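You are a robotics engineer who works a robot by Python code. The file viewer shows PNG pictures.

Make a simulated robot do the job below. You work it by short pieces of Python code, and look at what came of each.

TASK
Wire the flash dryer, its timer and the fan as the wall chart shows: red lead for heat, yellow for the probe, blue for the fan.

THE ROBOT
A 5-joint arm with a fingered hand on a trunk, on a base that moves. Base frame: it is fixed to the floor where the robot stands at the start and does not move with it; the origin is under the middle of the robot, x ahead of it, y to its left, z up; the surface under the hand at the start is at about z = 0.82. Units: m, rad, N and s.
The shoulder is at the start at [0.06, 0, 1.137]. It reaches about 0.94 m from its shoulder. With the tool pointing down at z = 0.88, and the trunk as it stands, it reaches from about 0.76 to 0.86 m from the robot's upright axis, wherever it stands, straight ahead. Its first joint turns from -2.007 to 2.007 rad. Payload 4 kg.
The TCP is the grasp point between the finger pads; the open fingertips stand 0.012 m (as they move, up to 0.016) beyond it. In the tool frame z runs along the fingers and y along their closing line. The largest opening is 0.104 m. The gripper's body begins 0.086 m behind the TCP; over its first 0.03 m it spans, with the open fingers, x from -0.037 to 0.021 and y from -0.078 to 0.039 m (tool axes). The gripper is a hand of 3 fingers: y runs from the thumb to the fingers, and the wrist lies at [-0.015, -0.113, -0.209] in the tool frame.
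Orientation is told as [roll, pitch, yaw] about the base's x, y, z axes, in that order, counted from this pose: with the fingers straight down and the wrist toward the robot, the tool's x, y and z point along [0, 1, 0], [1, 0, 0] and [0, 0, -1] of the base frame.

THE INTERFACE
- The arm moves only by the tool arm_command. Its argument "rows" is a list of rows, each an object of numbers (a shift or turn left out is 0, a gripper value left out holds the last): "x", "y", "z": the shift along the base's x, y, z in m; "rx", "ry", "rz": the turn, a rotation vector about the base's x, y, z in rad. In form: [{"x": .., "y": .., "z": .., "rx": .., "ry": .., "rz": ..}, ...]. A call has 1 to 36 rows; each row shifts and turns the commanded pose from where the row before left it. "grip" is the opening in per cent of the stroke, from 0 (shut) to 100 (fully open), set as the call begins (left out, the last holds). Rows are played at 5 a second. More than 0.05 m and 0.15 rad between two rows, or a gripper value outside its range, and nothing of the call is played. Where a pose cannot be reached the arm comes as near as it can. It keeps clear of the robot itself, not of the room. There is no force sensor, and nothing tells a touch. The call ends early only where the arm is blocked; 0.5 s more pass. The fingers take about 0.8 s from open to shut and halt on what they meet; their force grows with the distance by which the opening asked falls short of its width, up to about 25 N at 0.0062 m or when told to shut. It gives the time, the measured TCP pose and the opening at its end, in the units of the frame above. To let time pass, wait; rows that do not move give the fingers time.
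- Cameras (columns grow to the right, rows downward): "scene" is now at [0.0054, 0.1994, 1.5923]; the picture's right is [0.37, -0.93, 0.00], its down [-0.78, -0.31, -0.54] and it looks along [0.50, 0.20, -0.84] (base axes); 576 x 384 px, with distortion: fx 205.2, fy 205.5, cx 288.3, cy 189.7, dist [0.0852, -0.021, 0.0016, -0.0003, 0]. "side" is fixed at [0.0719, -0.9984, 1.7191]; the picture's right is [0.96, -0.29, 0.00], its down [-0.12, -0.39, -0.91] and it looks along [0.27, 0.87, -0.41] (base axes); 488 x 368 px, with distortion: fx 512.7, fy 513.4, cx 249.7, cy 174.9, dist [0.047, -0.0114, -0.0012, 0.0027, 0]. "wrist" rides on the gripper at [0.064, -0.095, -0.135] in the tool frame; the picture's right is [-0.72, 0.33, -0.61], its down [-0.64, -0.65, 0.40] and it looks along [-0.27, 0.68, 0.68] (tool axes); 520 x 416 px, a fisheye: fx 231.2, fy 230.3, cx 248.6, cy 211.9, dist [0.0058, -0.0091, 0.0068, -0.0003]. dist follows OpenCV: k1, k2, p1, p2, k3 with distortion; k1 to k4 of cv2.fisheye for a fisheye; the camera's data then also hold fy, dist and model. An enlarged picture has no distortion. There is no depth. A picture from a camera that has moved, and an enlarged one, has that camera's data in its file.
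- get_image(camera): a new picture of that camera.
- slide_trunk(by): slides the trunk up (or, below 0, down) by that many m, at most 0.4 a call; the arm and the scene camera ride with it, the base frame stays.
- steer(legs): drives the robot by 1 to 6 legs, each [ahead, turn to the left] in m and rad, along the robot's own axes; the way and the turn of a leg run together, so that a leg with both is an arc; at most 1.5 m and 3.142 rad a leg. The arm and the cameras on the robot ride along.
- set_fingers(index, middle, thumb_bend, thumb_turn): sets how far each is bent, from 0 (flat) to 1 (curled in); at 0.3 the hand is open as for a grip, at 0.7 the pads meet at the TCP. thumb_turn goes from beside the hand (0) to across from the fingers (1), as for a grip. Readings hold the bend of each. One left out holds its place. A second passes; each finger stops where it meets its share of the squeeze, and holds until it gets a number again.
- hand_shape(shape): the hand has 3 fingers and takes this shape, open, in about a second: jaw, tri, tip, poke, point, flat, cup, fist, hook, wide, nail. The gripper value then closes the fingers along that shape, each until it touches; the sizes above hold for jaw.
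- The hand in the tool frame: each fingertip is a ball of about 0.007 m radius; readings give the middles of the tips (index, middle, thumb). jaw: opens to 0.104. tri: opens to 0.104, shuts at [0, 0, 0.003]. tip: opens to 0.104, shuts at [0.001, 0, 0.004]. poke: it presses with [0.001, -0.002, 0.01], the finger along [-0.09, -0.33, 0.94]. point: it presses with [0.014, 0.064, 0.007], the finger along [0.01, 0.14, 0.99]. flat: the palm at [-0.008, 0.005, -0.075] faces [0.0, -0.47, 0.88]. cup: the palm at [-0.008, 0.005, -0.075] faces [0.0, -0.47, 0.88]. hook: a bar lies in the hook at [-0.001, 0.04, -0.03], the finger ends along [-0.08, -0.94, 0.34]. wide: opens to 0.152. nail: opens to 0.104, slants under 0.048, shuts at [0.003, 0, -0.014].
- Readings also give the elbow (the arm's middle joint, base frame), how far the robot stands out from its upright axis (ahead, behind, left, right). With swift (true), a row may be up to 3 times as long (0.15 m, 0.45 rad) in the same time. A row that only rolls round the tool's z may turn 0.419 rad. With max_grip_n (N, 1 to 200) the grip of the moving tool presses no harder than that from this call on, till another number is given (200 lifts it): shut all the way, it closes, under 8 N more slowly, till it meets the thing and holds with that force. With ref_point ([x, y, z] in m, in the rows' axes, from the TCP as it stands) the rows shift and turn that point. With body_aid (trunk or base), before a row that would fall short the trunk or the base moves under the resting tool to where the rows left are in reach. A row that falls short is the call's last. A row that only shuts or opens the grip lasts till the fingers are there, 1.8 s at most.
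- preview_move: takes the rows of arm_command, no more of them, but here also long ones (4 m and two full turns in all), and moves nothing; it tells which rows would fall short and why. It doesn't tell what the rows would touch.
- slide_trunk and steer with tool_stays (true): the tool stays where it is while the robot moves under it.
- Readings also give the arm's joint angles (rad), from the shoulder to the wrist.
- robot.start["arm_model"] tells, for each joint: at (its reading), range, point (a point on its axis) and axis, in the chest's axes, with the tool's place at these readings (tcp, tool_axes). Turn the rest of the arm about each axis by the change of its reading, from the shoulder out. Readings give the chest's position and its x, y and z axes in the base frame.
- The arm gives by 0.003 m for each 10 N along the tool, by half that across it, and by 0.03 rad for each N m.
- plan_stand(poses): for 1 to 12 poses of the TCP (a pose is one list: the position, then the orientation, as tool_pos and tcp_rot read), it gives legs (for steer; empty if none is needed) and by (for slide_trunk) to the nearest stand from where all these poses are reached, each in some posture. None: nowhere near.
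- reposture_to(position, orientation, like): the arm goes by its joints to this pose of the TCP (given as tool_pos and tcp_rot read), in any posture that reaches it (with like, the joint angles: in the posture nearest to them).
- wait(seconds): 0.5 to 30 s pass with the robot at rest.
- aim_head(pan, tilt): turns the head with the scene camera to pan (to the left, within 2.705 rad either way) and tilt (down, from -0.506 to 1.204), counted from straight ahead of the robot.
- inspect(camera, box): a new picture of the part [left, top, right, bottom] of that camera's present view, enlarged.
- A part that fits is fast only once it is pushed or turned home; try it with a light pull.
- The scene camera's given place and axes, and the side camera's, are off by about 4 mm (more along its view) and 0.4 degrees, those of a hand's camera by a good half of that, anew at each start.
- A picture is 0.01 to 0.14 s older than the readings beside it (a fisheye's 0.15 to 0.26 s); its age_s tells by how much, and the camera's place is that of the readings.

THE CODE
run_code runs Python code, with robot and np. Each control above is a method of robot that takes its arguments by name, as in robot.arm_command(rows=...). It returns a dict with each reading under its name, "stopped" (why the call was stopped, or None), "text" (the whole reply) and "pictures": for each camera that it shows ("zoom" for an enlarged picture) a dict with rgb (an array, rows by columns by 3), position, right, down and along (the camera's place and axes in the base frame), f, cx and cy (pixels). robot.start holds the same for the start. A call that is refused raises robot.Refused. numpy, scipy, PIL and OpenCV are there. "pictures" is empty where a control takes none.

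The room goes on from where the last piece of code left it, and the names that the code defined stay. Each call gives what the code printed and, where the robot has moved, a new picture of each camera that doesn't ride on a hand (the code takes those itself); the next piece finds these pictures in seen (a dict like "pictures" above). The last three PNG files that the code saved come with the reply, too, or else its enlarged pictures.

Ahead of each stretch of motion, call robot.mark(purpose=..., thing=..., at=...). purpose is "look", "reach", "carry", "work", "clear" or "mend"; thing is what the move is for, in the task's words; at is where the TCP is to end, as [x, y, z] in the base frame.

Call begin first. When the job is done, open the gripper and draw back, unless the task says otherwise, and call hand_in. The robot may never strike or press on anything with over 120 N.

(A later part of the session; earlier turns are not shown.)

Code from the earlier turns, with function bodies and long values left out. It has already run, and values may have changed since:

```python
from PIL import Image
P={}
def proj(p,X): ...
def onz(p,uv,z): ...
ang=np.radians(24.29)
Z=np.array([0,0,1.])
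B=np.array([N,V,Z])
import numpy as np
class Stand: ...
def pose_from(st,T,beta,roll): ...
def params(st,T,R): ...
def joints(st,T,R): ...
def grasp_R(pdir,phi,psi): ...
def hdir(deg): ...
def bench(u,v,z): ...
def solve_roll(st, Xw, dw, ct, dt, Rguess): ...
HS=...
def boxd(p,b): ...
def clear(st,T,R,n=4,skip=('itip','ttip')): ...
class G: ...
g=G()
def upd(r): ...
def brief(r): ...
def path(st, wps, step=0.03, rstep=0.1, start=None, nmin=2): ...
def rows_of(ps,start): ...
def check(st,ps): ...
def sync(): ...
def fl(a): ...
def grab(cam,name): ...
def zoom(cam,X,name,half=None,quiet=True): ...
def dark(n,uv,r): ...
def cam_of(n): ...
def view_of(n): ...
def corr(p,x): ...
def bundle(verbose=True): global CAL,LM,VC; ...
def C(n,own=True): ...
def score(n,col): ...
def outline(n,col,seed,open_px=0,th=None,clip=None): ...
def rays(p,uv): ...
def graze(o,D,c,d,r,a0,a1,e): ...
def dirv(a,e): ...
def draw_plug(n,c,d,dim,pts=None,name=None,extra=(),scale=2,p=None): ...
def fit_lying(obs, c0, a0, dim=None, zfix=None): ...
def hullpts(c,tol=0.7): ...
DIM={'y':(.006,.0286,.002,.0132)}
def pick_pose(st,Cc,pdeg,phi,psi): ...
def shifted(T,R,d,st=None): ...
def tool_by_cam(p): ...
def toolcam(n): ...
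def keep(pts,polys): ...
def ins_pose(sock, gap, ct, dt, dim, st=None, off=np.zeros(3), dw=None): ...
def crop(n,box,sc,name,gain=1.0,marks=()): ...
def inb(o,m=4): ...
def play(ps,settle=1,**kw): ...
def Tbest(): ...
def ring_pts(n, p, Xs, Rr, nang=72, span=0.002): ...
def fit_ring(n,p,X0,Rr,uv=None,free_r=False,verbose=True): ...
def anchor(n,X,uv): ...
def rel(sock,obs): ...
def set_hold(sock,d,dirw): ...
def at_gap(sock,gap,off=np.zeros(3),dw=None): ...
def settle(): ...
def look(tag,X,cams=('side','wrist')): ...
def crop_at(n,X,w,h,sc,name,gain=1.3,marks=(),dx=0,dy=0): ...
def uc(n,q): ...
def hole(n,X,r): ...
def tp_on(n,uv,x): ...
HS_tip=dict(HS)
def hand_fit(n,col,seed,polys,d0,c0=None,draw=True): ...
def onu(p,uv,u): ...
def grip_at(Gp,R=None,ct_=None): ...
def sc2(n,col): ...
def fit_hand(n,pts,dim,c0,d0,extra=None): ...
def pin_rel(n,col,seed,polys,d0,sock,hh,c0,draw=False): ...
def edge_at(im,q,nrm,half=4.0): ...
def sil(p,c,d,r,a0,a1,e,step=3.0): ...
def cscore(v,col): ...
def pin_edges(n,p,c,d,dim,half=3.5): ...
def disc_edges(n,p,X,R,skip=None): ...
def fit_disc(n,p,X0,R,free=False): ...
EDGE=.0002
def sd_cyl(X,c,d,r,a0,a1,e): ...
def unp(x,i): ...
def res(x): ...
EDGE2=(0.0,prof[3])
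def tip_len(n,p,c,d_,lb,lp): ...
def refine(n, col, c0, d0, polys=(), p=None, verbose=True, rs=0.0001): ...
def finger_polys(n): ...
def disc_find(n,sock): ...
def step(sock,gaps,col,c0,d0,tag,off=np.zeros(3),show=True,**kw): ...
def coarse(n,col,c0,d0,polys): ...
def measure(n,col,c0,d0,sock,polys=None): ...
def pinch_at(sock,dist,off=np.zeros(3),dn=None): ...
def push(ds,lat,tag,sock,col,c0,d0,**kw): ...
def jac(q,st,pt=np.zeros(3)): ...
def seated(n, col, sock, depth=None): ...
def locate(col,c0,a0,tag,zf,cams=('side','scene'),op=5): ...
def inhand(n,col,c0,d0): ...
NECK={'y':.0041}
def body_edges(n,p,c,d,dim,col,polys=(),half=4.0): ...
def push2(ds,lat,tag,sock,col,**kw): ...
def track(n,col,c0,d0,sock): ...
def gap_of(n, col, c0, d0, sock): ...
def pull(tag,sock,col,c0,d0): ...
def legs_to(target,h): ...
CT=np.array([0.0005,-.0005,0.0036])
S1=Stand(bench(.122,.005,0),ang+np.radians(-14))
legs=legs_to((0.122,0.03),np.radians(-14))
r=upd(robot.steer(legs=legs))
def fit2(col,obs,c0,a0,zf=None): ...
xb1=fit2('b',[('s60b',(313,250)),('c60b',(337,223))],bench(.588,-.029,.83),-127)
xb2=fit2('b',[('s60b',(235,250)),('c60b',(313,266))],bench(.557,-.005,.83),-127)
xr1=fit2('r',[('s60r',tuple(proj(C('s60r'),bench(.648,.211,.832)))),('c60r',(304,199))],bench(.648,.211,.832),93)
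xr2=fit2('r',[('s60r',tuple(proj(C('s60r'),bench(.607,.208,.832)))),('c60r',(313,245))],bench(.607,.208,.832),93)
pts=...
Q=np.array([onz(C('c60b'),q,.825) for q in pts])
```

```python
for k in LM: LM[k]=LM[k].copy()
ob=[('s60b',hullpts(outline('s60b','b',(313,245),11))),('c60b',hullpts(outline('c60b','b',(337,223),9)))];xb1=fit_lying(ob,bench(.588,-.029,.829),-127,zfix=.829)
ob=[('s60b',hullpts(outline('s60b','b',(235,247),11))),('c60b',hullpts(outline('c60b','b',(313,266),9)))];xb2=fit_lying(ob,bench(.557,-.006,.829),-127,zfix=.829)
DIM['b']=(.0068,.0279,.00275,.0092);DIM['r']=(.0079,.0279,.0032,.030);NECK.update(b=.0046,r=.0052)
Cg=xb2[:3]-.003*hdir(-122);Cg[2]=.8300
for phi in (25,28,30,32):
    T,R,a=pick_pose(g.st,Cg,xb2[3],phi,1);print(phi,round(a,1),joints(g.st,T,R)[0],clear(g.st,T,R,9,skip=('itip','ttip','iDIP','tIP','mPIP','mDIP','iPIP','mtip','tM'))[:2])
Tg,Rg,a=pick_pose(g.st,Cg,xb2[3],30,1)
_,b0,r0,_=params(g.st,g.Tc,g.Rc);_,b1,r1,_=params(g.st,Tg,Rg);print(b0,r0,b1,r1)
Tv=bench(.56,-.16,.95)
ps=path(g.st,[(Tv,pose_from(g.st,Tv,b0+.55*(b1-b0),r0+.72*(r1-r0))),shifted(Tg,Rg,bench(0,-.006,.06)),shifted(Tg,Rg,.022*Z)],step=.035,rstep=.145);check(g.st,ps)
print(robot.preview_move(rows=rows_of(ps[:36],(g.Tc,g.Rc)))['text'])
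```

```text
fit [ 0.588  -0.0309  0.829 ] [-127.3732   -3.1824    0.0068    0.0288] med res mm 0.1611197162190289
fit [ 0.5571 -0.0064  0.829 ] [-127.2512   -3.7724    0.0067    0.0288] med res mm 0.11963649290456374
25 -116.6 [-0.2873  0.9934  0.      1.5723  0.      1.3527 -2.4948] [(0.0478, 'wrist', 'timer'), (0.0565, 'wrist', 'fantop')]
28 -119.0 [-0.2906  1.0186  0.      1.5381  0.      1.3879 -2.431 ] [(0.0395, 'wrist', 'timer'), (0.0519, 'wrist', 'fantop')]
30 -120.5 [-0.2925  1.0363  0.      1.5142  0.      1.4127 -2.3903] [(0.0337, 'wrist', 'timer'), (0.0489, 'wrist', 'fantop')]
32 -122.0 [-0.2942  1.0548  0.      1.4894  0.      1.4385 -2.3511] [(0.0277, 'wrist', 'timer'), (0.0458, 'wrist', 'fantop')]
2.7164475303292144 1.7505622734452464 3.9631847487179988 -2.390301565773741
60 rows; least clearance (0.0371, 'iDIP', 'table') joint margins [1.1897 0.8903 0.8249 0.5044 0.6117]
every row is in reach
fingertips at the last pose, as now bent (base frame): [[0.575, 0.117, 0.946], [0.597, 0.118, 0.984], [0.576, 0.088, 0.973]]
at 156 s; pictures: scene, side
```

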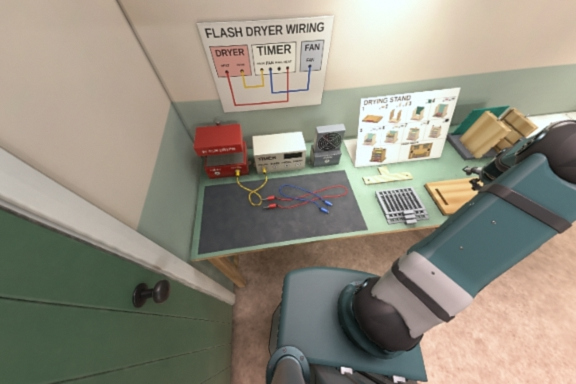

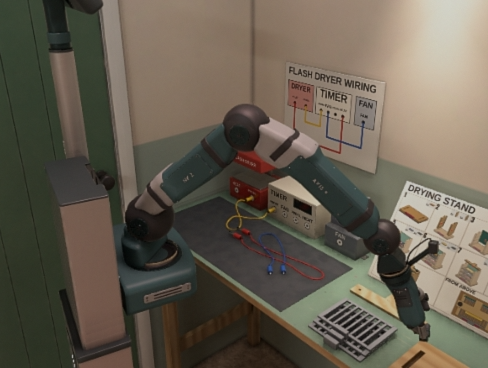

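```python
import inspect as _i
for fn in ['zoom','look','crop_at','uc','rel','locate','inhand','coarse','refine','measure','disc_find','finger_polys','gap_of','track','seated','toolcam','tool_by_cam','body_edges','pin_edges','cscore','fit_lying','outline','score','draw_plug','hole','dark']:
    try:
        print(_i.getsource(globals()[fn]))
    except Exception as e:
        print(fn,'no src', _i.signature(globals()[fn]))
print(HS); print(DIM)
zoom('scene',bench(.62,.05,.83),'s70',half=75)
```

```text
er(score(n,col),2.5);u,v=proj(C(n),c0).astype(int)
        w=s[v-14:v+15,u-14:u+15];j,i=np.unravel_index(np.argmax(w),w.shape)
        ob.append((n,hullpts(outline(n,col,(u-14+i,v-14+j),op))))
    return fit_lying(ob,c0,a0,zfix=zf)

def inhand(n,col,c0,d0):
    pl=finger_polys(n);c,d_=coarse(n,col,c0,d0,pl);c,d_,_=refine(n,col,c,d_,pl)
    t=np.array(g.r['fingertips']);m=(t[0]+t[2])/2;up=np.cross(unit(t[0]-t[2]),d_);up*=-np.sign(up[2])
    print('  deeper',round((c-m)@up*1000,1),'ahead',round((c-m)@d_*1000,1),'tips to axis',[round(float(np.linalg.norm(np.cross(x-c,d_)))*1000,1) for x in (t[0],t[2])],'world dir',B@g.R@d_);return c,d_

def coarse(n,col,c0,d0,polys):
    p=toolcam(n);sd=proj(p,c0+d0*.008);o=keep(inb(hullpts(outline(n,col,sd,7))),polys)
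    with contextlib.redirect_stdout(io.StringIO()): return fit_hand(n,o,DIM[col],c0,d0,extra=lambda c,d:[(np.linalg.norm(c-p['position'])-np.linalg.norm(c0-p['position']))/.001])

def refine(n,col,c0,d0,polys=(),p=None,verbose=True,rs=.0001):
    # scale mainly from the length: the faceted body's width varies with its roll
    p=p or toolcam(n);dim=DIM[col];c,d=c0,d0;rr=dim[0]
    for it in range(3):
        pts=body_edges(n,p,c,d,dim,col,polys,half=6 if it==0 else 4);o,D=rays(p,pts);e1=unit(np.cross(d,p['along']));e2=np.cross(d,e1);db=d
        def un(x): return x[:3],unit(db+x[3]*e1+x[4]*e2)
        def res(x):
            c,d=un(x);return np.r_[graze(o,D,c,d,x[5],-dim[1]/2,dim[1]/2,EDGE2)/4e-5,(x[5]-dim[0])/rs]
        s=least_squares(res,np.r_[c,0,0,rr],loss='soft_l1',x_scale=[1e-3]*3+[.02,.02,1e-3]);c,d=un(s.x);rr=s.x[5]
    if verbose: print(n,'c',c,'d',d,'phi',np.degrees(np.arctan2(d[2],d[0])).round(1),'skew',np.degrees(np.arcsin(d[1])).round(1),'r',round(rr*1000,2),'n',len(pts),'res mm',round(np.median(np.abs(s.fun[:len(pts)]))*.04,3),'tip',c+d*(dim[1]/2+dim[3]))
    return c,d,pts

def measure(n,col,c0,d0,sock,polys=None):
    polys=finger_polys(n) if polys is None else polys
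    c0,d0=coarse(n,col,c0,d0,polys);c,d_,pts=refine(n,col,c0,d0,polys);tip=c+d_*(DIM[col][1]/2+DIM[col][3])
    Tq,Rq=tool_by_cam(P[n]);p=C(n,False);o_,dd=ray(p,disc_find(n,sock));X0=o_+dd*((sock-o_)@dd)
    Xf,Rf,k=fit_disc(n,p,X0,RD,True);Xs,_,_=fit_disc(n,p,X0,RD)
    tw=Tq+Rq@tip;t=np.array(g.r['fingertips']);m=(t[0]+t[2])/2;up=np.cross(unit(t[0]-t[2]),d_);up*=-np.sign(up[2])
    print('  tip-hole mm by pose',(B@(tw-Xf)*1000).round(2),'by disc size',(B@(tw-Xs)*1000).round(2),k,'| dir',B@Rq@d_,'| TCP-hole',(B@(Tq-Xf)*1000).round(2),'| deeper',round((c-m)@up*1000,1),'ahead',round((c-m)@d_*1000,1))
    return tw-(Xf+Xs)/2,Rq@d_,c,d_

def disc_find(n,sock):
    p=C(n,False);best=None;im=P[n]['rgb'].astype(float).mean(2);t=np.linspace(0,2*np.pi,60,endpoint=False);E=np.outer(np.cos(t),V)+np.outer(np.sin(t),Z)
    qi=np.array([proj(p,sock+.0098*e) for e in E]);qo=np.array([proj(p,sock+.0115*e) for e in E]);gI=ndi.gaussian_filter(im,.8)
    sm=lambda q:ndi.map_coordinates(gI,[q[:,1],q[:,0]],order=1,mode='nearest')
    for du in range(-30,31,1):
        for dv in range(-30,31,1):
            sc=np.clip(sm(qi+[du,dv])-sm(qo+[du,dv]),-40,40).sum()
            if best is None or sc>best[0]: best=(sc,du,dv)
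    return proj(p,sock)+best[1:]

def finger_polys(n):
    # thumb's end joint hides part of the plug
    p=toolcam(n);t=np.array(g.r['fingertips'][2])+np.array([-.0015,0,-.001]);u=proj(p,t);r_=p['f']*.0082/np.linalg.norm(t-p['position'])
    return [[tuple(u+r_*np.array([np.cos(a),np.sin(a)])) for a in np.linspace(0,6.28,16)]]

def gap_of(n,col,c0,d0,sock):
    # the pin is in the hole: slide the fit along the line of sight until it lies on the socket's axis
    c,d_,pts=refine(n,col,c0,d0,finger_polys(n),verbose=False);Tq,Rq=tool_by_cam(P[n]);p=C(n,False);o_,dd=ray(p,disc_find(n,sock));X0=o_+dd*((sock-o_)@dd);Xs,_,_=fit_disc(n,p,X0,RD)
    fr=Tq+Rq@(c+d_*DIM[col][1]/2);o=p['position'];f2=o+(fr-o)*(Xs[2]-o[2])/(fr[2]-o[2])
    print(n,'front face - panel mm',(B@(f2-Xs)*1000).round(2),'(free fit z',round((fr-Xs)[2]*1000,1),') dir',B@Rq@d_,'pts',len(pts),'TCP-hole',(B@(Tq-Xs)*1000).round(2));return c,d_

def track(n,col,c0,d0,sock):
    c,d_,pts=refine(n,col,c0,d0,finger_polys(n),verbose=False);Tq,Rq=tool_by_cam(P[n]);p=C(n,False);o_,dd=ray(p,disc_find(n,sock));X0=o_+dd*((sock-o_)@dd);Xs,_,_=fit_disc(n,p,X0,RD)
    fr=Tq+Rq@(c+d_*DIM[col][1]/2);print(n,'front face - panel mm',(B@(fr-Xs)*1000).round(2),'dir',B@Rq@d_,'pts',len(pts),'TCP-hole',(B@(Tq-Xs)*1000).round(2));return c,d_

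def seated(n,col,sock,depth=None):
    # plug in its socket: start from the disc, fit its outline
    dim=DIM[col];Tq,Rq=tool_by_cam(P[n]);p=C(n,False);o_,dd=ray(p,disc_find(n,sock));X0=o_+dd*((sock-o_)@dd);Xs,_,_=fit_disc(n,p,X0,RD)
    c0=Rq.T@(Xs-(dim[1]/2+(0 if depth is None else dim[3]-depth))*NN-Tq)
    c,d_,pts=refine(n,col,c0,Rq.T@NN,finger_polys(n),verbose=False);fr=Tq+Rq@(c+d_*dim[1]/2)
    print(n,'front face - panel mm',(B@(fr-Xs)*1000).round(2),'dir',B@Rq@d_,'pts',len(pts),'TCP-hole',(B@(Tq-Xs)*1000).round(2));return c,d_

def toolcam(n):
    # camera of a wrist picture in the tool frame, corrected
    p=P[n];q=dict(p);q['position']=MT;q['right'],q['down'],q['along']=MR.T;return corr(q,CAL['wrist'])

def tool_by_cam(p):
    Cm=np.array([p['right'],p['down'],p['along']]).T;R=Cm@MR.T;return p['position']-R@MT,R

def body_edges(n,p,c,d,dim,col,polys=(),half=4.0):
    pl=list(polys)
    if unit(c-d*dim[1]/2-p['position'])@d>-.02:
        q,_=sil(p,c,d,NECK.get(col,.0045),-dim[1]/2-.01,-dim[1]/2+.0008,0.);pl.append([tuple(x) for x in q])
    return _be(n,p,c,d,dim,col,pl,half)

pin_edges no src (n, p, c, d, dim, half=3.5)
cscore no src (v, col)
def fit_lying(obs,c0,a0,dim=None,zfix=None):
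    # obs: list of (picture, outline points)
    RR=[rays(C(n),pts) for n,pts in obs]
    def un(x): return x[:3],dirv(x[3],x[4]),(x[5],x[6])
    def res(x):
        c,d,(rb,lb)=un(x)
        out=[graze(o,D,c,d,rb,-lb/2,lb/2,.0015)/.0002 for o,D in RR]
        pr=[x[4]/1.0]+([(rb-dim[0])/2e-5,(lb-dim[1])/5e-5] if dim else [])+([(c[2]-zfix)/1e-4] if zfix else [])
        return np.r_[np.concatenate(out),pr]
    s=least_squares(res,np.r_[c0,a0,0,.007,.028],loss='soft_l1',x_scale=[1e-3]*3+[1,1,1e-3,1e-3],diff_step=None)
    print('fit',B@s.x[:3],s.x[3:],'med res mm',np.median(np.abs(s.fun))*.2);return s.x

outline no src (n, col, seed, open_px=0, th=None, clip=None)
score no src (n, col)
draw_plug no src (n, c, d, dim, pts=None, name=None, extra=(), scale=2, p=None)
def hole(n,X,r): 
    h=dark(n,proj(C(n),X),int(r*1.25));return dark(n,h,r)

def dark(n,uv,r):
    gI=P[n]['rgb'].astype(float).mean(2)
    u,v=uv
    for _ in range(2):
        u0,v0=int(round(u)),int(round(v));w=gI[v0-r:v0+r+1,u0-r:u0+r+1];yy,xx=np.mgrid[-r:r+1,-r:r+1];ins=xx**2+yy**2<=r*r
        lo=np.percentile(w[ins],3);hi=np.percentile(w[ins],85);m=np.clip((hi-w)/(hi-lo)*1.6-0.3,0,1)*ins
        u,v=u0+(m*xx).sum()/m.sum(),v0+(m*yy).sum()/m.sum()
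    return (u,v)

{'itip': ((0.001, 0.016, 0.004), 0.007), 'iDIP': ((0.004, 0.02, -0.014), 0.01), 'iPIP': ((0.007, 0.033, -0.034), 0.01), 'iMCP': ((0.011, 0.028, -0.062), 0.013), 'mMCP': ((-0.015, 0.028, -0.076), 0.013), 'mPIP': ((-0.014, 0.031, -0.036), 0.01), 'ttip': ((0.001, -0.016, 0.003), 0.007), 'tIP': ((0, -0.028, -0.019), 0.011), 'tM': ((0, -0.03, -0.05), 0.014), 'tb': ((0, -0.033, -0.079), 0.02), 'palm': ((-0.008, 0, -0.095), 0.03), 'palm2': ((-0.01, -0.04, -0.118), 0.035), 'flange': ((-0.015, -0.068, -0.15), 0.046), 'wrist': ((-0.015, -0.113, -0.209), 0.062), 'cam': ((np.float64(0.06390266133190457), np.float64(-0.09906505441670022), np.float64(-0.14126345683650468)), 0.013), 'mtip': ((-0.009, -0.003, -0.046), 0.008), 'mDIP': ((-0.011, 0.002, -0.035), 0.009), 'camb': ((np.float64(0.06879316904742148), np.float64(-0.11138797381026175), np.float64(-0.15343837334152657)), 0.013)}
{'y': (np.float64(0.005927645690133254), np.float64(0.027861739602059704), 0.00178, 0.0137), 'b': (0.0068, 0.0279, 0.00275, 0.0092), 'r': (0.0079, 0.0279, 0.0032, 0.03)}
at 156 s; pictures: s70.png
```

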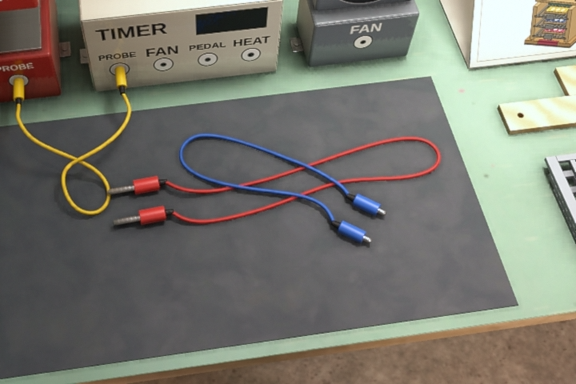

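```python
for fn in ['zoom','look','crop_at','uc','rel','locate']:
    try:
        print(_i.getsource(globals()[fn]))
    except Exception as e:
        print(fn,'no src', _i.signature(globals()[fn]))
print(len(ps)); 
for T_,R_ in ps[::6]+[ps[-1]]:
    print((B@T_).round(3), np.round(params(g.st,T_,R_),2), clear(g.st,T_,R_,2))
print('Tg',B@Tg,'tool axes',(B@Rg).round(3))
print(g.r.keys())
print(NECK,EDGE,EDGE2)
zoom('scene',bench(.57,-.02,.83),'s71',half=14)
zoom('side',bench(.57,-.02,.83),'c71',half=30)
```

```text
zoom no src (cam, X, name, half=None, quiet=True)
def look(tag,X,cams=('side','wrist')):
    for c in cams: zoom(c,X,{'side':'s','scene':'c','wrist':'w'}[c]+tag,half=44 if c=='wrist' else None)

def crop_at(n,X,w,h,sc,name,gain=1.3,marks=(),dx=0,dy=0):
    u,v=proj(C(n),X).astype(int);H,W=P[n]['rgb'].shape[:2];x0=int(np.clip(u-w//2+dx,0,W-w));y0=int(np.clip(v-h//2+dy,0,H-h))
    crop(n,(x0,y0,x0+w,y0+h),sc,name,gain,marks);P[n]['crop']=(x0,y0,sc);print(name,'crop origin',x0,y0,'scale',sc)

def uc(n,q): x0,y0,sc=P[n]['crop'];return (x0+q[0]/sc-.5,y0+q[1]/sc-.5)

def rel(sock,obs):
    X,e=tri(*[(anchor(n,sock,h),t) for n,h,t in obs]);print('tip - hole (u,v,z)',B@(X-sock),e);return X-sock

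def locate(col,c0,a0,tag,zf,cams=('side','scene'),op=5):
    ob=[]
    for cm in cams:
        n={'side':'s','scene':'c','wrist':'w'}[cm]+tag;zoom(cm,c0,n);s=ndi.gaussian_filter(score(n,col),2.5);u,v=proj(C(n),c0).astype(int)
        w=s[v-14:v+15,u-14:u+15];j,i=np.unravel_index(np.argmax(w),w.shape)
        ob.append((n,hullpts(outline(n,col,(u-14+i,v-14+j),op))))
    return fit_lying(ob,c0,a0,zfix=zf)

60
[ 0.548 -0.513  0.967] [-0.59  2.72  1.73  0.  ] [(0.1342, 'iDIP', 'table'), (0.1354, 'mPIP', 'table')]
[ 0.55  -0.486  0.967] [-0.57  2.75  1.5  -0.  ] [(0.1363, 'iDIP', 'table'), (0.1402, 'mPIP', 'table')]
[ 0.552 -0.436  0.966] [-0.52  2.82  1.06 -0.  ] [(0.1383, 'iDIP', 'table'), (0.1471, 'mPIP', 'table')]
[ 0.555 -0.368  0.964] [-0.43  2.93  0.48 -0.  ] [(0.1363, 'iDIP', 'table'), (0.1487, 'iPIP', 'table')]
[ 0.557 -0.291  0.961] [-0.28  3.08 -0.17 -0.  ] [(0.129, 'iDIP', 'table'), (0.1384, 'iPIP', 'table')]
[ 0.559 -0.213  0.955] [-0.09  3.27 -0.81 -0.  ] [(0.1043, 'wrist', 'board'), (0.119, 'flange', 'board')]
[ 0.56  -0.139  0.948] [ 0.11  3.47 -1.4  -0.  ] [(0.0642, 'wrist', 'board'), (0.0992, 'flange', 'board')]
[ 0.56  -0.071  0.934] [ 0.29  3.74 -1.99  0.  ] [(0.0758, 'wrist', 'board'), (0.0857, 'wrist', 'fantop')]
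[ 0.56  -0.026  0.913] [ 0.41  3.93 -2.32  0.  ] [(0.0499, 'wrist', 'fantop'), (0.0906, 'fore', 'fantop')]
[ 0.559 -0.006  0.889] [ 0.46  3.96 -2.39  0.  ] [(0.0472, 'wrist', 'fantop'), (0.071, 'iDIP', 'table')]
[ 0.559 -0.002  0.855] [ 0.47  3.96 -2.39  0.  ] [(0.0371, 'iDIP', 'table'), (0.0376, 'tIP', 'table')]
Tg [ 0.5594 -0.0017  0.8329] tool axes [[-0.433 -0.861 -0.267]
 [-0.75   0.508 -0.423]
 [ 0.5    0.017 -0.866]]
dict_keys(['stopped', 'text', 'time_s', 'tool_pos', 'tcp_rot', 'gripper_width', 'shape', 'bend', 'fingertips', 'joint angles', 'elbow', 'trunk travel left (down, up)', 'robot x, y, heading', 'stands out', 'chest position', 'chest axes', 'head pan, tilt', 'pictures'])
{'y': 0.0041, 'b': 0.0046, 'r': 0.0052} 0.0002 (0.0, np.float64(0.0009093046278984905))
at 156 s; pictures: s71.png, c71.png
```

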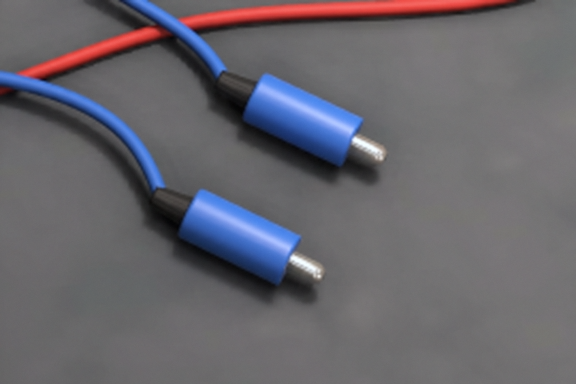

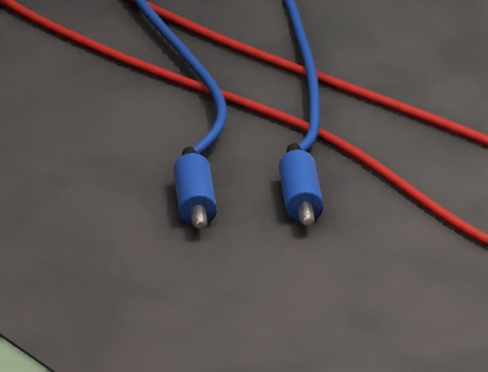

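```python
robot.mark(purpose='reach',thing='blue lead, plug for the fan',at=[float(x) for x in Tg])
upd(robot.hand_shape(shape='tip'))
print(g.r['fingertips'],g.r['gripper_width'])
play(ps,grip=22);settle()
print(g.r['fingertips'],g.r['gripper_width'],g.r['bend'])
zoom('wrist',xb2[:3],'w72',half=60)
zoom('side',xb2[:3],'s72',half=40)
zoom('scene',xb2[:3],'c72',half=20)
```

```text
[[-0.0004, 0.0568, 0.0028], [-0.0093, -0.0043, -0.0484], [0.0014, -0.0572, 0.0022]] 0.0968
t 164.7 stopped None | tcp(bench) [ 0.5611 -0.1503  0.9489] w 0.0248 tips [[0.0002, 0.0182, 0.0032], [-0.0097, -0.0039, -0.0467], [-0.0006, -0.0191, 0.003]] bend [0.61, 0.93, 0.61, 1.0] q [0.091, 0.616, 0.0, 1.74, 0.0, 1.073, -1.306] chestz 1.1374
  off the aim: pos [ 0.001   0.0007 -0.0002] rot [0.0026 0.0019 0.0077]
t 169.9 stopped None | tcp(bench) [ 0.5594 -0.0003  0.8559] w 0.0248 tips [[0.0002, 0.0182, 0.0032], [-0.0097, -0.0039, -0.0467], [-0.0006, -0.0191, 0.003]] bend [0.61, 0.93, 0.61, 1.0] q [-0.295, 0.981, 0.0, 1.543, 0.0, 1.438, -2.386] chestz 1.1374
  off the aim: pos [-0.      0.0014  0.001 ] rot [-0.003  -0.0022  0.0016]
[[0.0002, 0.0182, 0.0032], [-0.0097, -0.0039, -0.0467], [-0.0006, -0.0191, 0.003]] 0.0248 [0.61, 0.93, 0.61, 1.0]
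at 170 s; pictures: scene, side, w72.png, s72.png, c72.png
```

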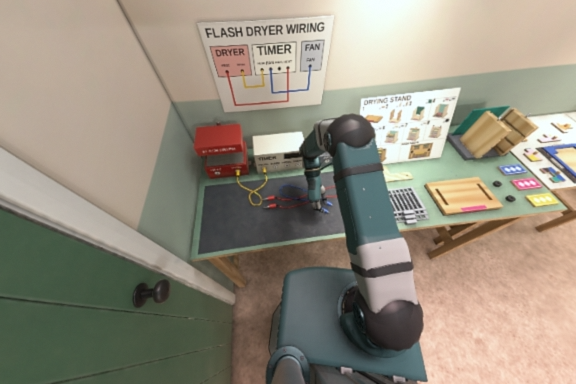

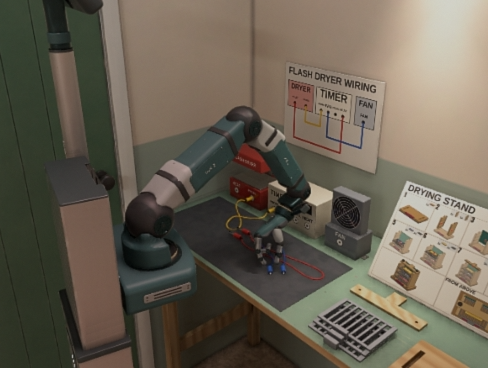

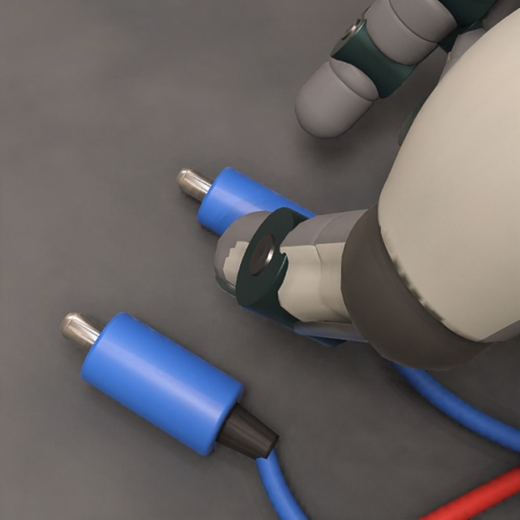

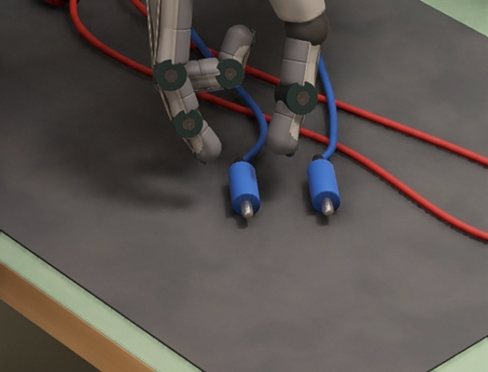

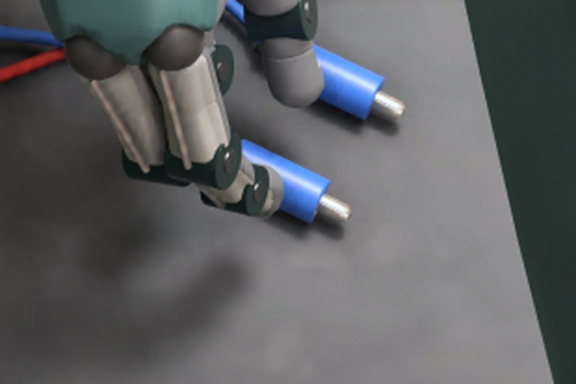

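```python
zoom('wrist',xb1[:3]+hdir(xb1[3])*.003,'w73',half=34)
zoom('side',xb1[:3],'s73',half=14)
n='w73'
o=hullpts(outline(n,'b',proj(C(n),xb1[:3]),7))
o2=hullpts(outline('s73','b',proj(C('s73'),xb1[:3]),7))
xx=fit_lying([(n,o)],xb1[:3],xb1[3],zfix=.8288)
xx2=fit_lying([(n,o),('s73',o2)],xb1[:3],xb1[3])
draw_plug(n,xx[:3],dirv(xx[3],xx[4]),(xx[5],xx[6])+DIM['b'][2:],pts=o,name='k73',p=C(n))
print(xb1,xb2,B@xb1[:3])
```

```text
fit [ 0.5878 -0.0292  0.8288] [-127.7887    2.0062    0.007     0.0285] med res mm 0.02066005132102429
fit [ 0.5976 -0.0207  0.8361] [-134.5738  -18.5554    0.0068    0.055 ] med res mm 0.1776643848901546
[   0.5487    0.2137    0.829  -127.3732   -3.1824    0.0068    0.0288] [   0.5104    0.2233    0.829  -127.2512   -3.7724    0.0067    0.0288] [ 0.588  -0.0309  0.829 ]
at 170 s; pictures: w73.png, s73.png, k73.png
```

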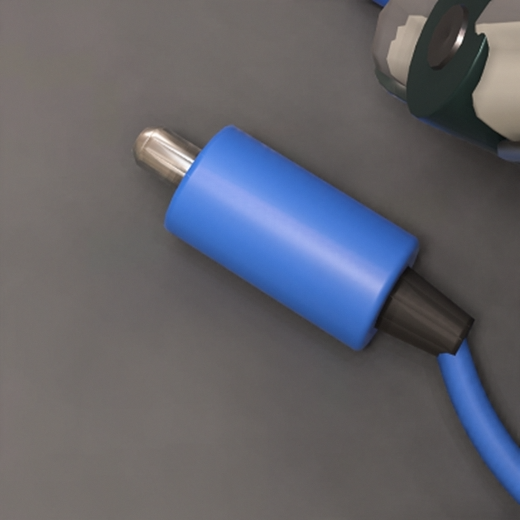

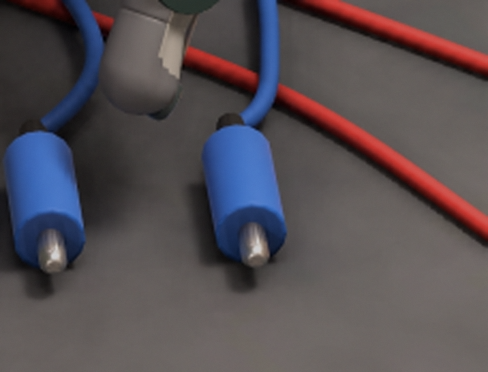

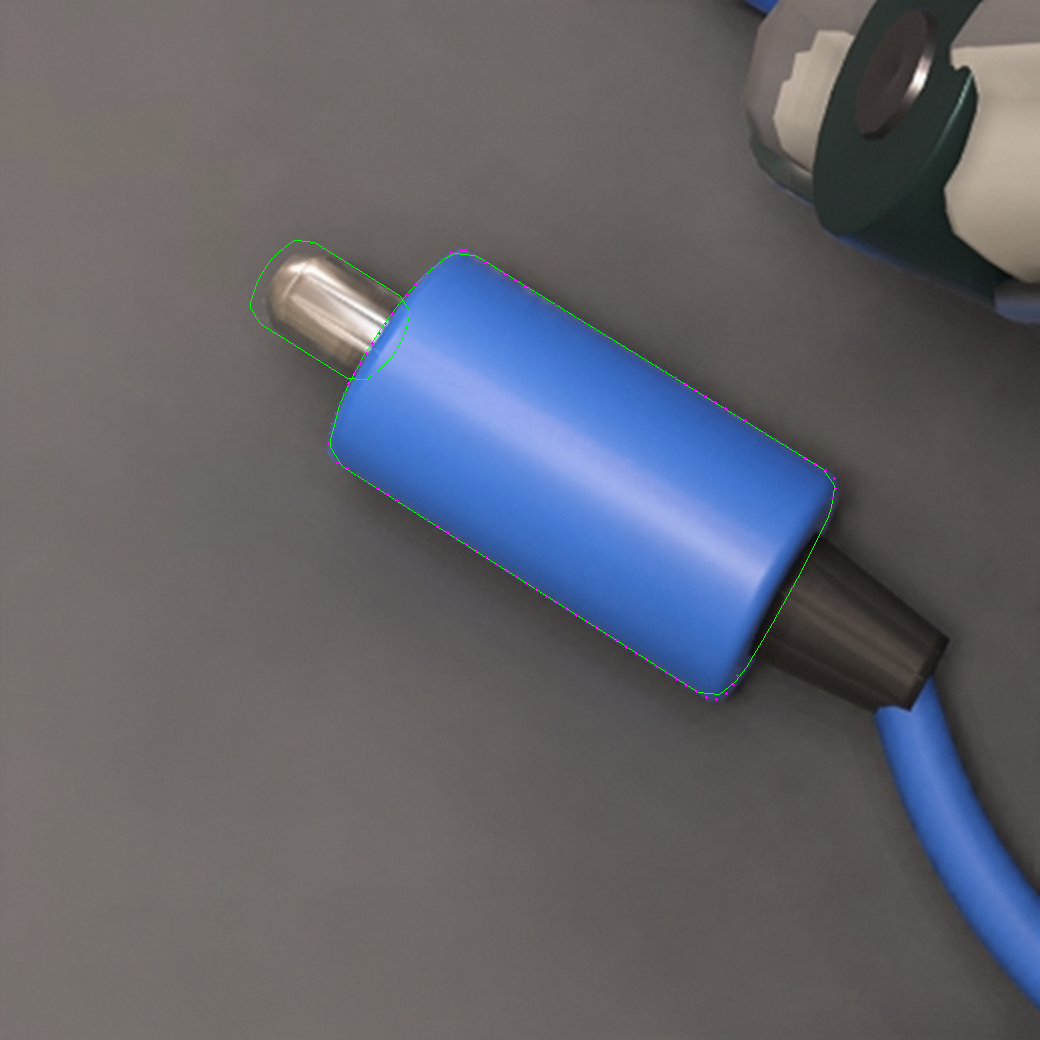

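```python
n='w73';p=C(n)
c,d_,pts=refine(n,'b',xx[:3],dirv(xx[3],0),(),p=p,rs=.002)
print(B@c,B@d_)
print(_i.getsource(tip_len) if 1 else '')
```

```text
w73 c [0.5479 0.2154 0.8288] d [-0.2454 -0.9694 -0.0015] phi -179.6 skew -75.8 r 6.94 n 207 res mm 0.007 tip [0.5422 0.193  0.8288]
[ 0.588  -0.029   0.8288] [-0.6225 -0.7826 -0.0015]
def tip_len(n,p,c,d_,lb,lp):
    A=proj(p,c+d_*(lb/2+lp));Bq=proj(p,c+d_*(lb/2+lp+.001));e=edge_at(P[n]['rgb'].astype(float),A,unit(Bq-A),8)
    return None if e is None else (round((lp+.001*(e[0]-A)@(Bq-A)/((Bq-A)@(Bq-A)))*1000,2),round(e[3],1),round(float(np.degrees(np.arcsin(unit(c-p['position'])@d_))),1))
at 170 s; pictures: none, as the robot has not moved
```

```python
cb1,db1=c,d_
print(tip_len(n,p,c,d_,.02786,.0088))
DIM['b']=(.00694,.02786,.0025,.0088)
pe=pin_edges(n,p,c,d_,DIM['b']);o,D=rays(p,np.array(pe))
nn_=np.cross(D,d_);nn_/=np.linalg.norm(nn_,axis=1)[:,None];print(np.round(((o-c)*nn_).sum(1)*1000,2))
draw_plug(n,c,d_,DIM['b'],pts=np.array(pe),name='k73',p=p)
zoom('wrist',xb2[:3],'w74',half=34)
n='w74';p=C(n)
draw_plug(n,xb2[:3]+(cb1-xb1[:3]),db1,DIM['b'],name='k74',p=p)
```

```text
(np.float64(8.36), np.float64(35.8), 10.1)
[-2.73 -2.72  2.23  2.22  2.64  2.64  2.63  2.67  2.65  2.67  2.67  2.66  2.65  2.69]
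at 170 s; pictures: k73.png, w74.png, k74.png
```

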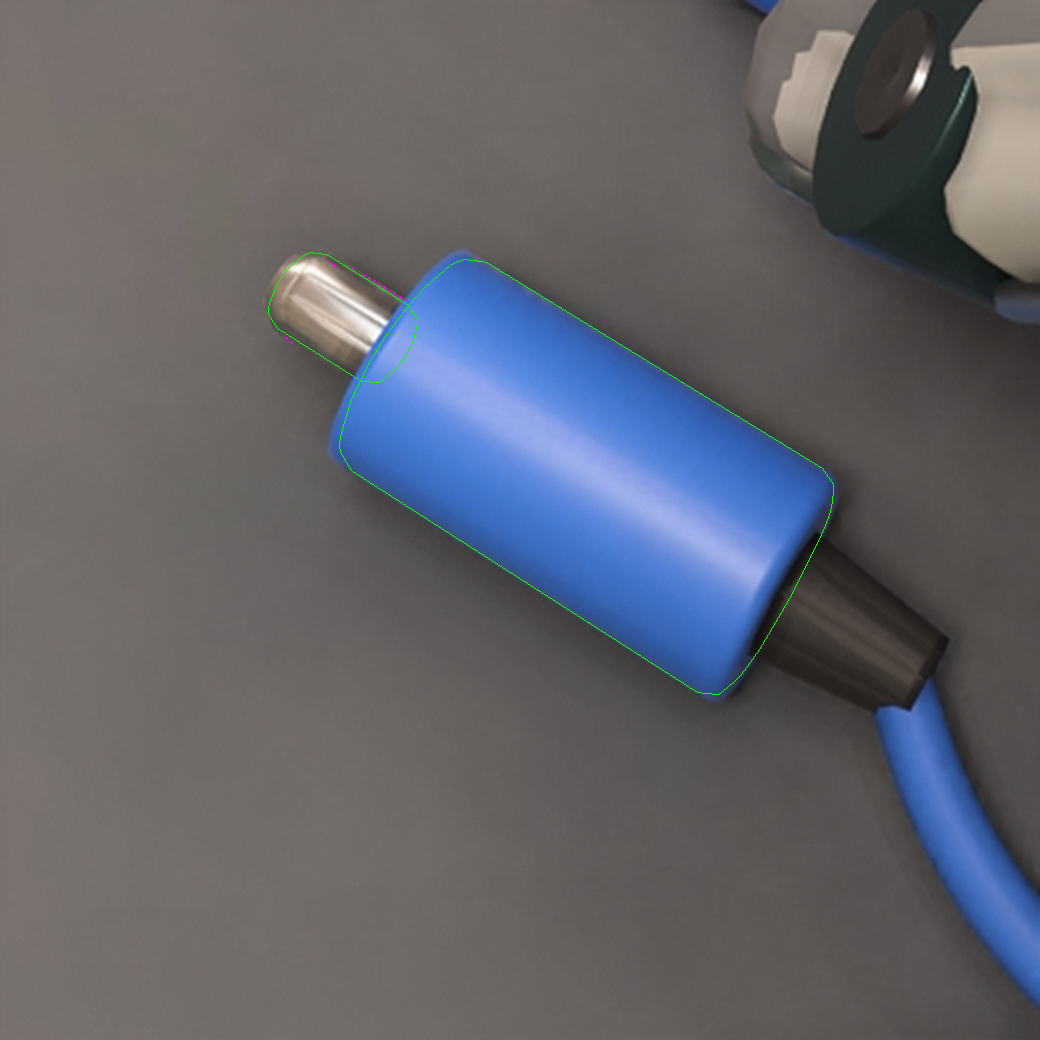

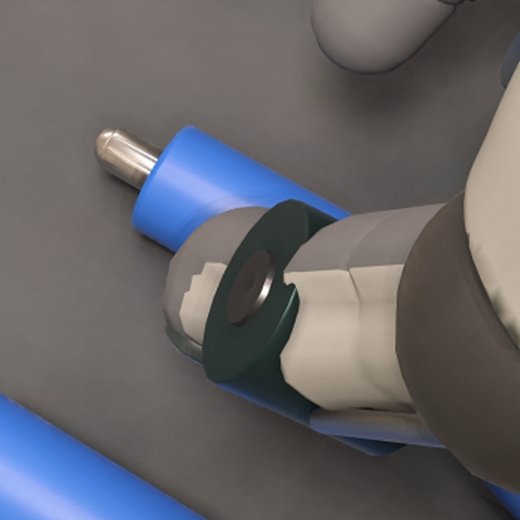

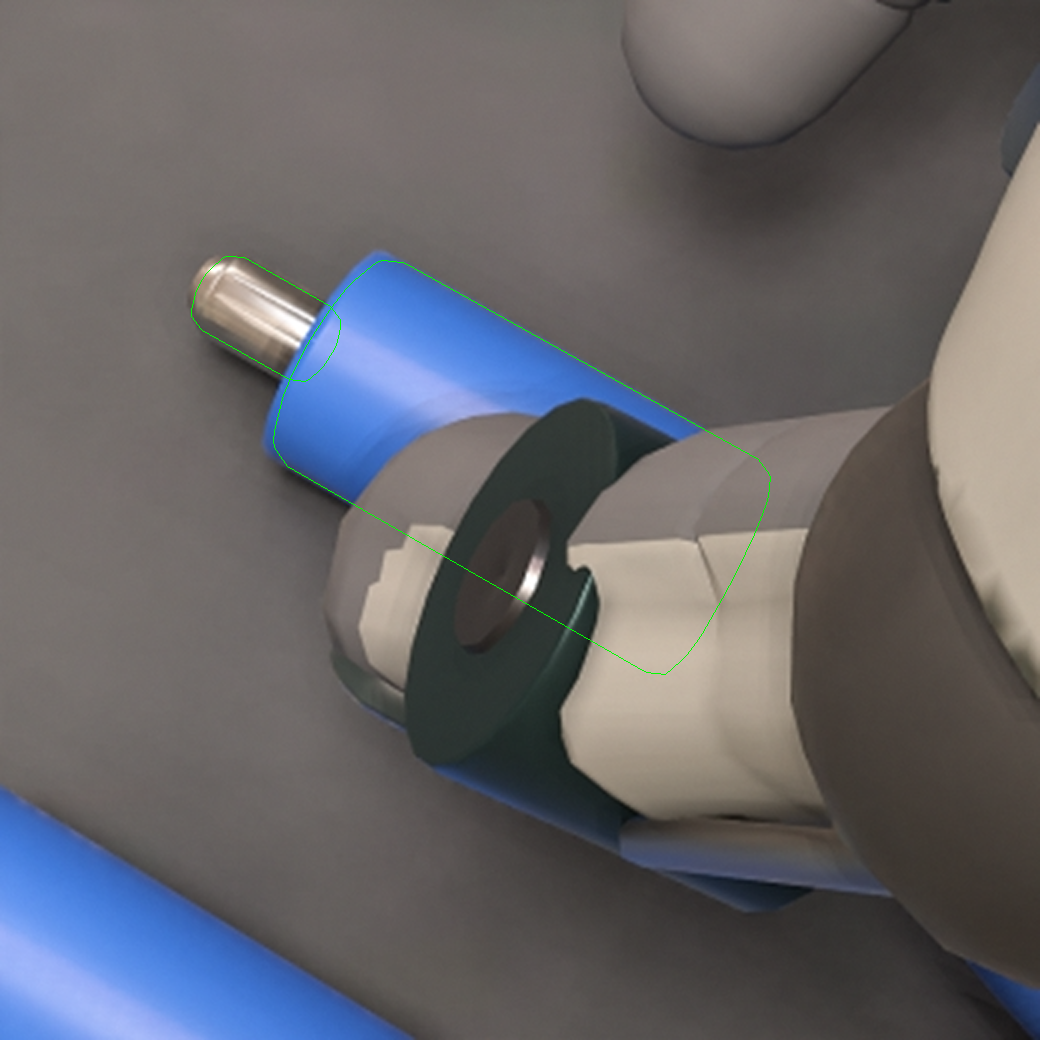

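```python
n='w73';p=C(n)
c,d_,pts=refine(n,'b',cb1,db1,(),p=p,rs=.002)
o,D=rays(p,pts);res_=graze(o,D,c,d_,.00694,-.01393,.01393,EDGE2)
s_=np.array([ (c+0)@d_ for _ in pts])
q,_=sil(p,c,d_,.00694,-.01393,.01393,0.)
print(len(pts),np.round(res_*1000,2)[::4])
im=Image.fromarray(P[n]['rgb']).resize((1040,1040),Image.LANCZOS);from PIL import ImageDraw
dr=ImageDraw.Draw(im);dr.line([tuple((x+.5)*2) for x in q]+[tuple((q[0]+.5)*2)],fill=(0,255,0))
for x in pts: dr.point(tuple((np.array(x)+.5)*2),fill=(255,0,255))
im.save('k73.png')
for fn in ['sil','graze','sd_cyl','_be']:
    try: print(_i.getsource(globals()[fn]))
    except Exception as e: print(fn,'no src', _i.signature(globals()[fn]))
```

```text
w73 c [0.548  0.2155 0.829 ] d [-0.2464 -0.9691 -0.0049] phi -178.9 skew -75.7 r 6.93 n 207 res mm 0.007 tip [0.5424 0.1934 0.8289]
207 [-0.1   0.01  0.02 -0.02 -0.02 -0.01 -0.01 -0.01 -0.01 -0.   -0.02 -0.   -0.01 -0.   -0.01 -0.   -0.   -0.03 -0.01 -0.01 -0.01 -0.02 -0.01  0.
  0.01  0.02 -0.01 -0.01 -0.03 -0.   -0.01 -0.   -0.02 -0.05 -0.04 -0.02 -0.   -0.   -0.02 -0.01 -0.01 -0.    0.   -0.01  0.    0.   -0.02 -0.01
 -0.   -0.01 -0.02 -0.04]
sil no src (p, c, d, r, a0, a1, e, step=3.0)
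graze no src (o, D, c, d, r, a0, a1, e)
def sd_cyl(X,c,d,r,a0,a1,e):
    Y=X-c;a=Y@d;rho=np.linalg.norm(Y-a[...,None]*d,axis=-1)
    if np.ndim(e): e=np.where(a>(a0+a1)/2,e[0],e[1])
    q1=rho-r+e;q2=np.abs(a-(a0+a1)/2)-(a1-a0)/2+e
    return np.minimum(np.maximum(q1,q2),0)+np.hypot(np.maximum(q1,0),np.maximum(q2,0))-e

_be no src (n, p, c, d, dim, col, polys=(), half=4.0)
at 170 s; pictures: k73.png
```

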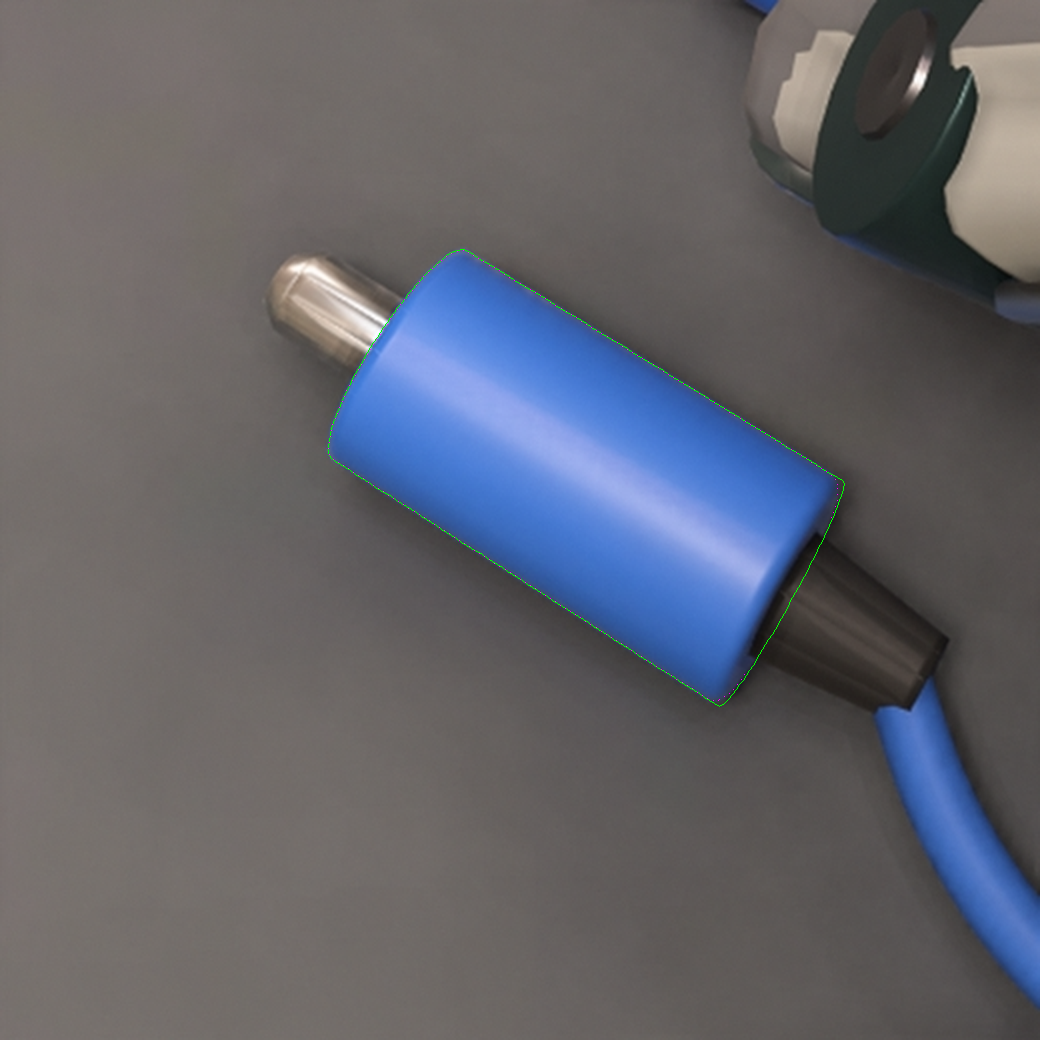

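```python
DIM['b']=(.00694,.02786,.00268,.0083)
cb1,db1=c,d_
n='w74';p=C(n)
cb2=xb2[:3]+(cb1-xb1[:3])
Tq,Rq=tool_by_cam(P[n]);Tb,Rb=Tbest();print(B@(Tq-g.Tc),B@(Tb-g.Tc),B@(g.T-g.Tc))
cb2t=Tb+Rb@(Rq.T@(cb2-Tq));print(B@cb2,B@cb2t)
Cg=cb2t-.004*hdir(-128);Cg[2]=.8300
Tg,Rg,a_=pick_pose(g.st,Cg,-128,30,1);print(a_,B@Tg,B@g.Tc)
ps=[shifted(Tg,Rg,np.array([0,0,z_])) for z_ in (.012,.005,.002,0)]
play(ps,settle=0);settle()
Tb,Rb=Tbest();t=np.array(g.r['fingertips']);print('tips world',[B@(Tb+Rb@x) for x in (t[0],t[2])],'plug',B@cb2t)
zoom('wrist',Cg,'w75',half=44);zoom('side',Cg,'s75',half=14)
```

```text
[ 0.0005 -0.0002 -0.0001] [0.0002 0.0007 0.0007] [0.0001 0.0013 0.0009]
[ 0.5572 -0.0045  0.829 ] [ 0.5569 -0.0036  0.8298]
-120.06838248530302 [0.5601 0.0017 0.8329] [ 0.5594 -0.0017  0.8549]
t 171.4 stopped None | tcp(bench) [0.5593 0.0029 0.8345] w 0.0248 tips [[0.0002, 0.0182, 0.0032], [-0.0097, -0.0039, -0.0467], [0.0012, -0.019, 0.0026]] bend [0.61, 0.93, 0.61, 1.0] q [-0.304, 1.031, 0.0, 1.517, 0.0, 1.412, -2.386] chestz 1.1375
  off the aim: pos [-0.0008  0.0012  0.0016] rot [-0.0021 -0.0028 -0.0027]
tips world [array([0.5436, 0.0106, 0.8315]), array([ 0.5756, -0.0085,  0.8321])] plug [ 0.5569 -0.0036  0.8298]
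at 172 s; pictures: scene, side, w75.png, s75.png
```

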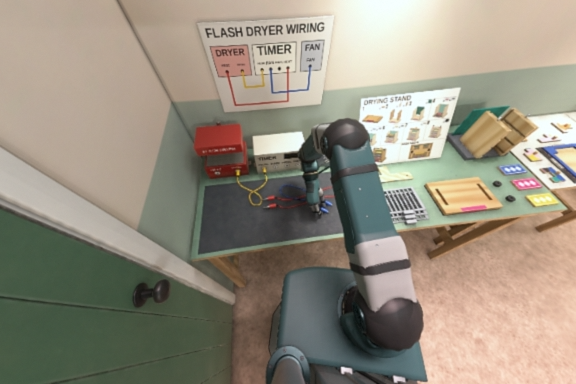

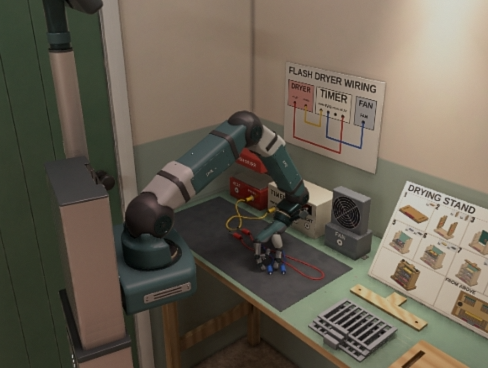

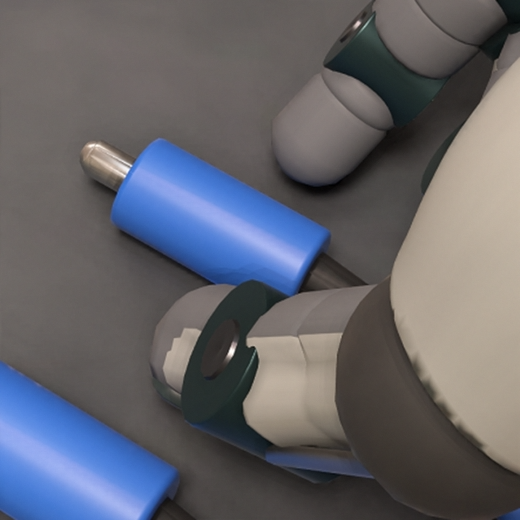

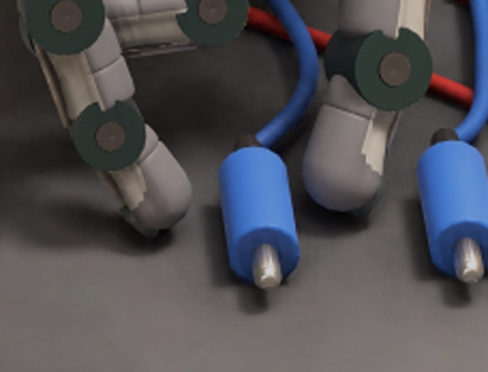

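```python
n='w75';Tq,Rq=tool_by_cam(P[n]);c0=Rq.T@(cb2-Tq);d0=Rq.T@hdir(-128)
p=toolcam(n)
pl=[[(150,340),(160,300),(195,280),(250,276),(290,290),(300,285),(400,280),(400,520),(150,420)]]
c75,d75,pts=refine(n,'b',c0,d0,pl)
t=np.array(g.r['fingertips']);m=(t[0]+t[2])/2;up=Rq.T@Z
print('tip heights over the axis',(t[0]-c75)@up,(t[2]-c75)@up,'ahead',(c75-m)@d75,'world',B@(Tq+Rq@c75),B@Rq@d75, c75-m)
print(B@(Tq-g.Tc),B@(Tb-g.Tc),B@(g.T-g.Tc))
zoom('side',Tb+Rb@t[2],'s76',half=8)
zoom('scene',Cg,'c76',half=10)
```

```text
w75 c [0.0037 0.0014 0.0097] d [0.8561 0.1451 0.496 ] phi 30.1 skew 8.3 r 7.05 n 139 res mm 0.007 tip [0.0227 0.0046 0.0207]
tip heights over the axis 0.004071617827311309 0.004694392454819205 ahead 0.0061786242417852 world [ 0.5559 -0.0036  0.8266] [-0.6208 -0.784   0.0004] [0.003  0.0018 0.0068]
[0.0011 0.001  0.0003] [0.0002 0.0013 0.0011] [-0.0007  0.0015  0.0013]
at 172 s; pictures: s76.png, c76.png
```

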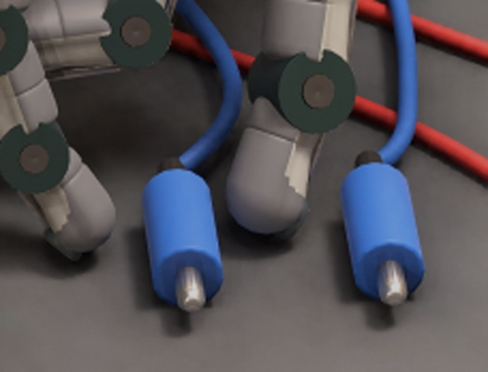

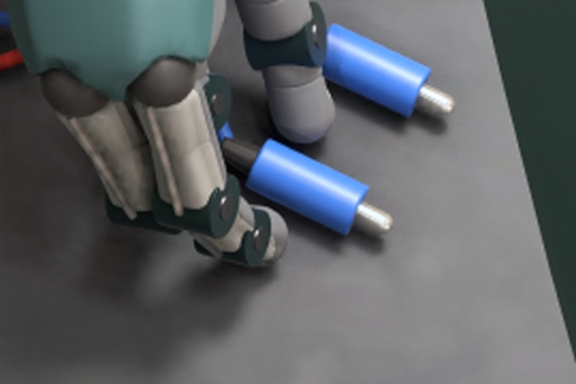

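```python
play([shifted(g.Tc,g.Rc,hdir(-128)*.0007+np.array([0,0,-.0004]))],settle=0,grip=0,max_grip_n=5);settle()
zoom('wrist',Cg,'w77',half=44);zoom('side',Cg,'s77',half=10)
print(g.r['fingertips'],g.r['gripper_width'])
```

```text
t 172.6 stopped None | tcp(bench) [0.5619 0.0033 0.8351] w 0.0102 tips [[0.0003, 0.0144, 0.0048], [-0.009, -0.0035, -0.0474], [0.0012, -0.0169, 0.0045]] bend [0.64, 0.93, 0.66, 1.0] q [-0.304, 1.026, 0.0, 1.518, 0.0, 1.407, -2.386] chestz 1.1375
  off the aim: pos [0.0022 0.0021 0.0026] rot [-0.0034 -0.009   0.0007]
[[0.0005, 0.009, 0.0034], [-0.009, -0.0035, -0.0474], [0.0008, -0.0152, 0.004]] 0.0036
at 173 s; pictures: scene, side, w77.png, s77.png
```

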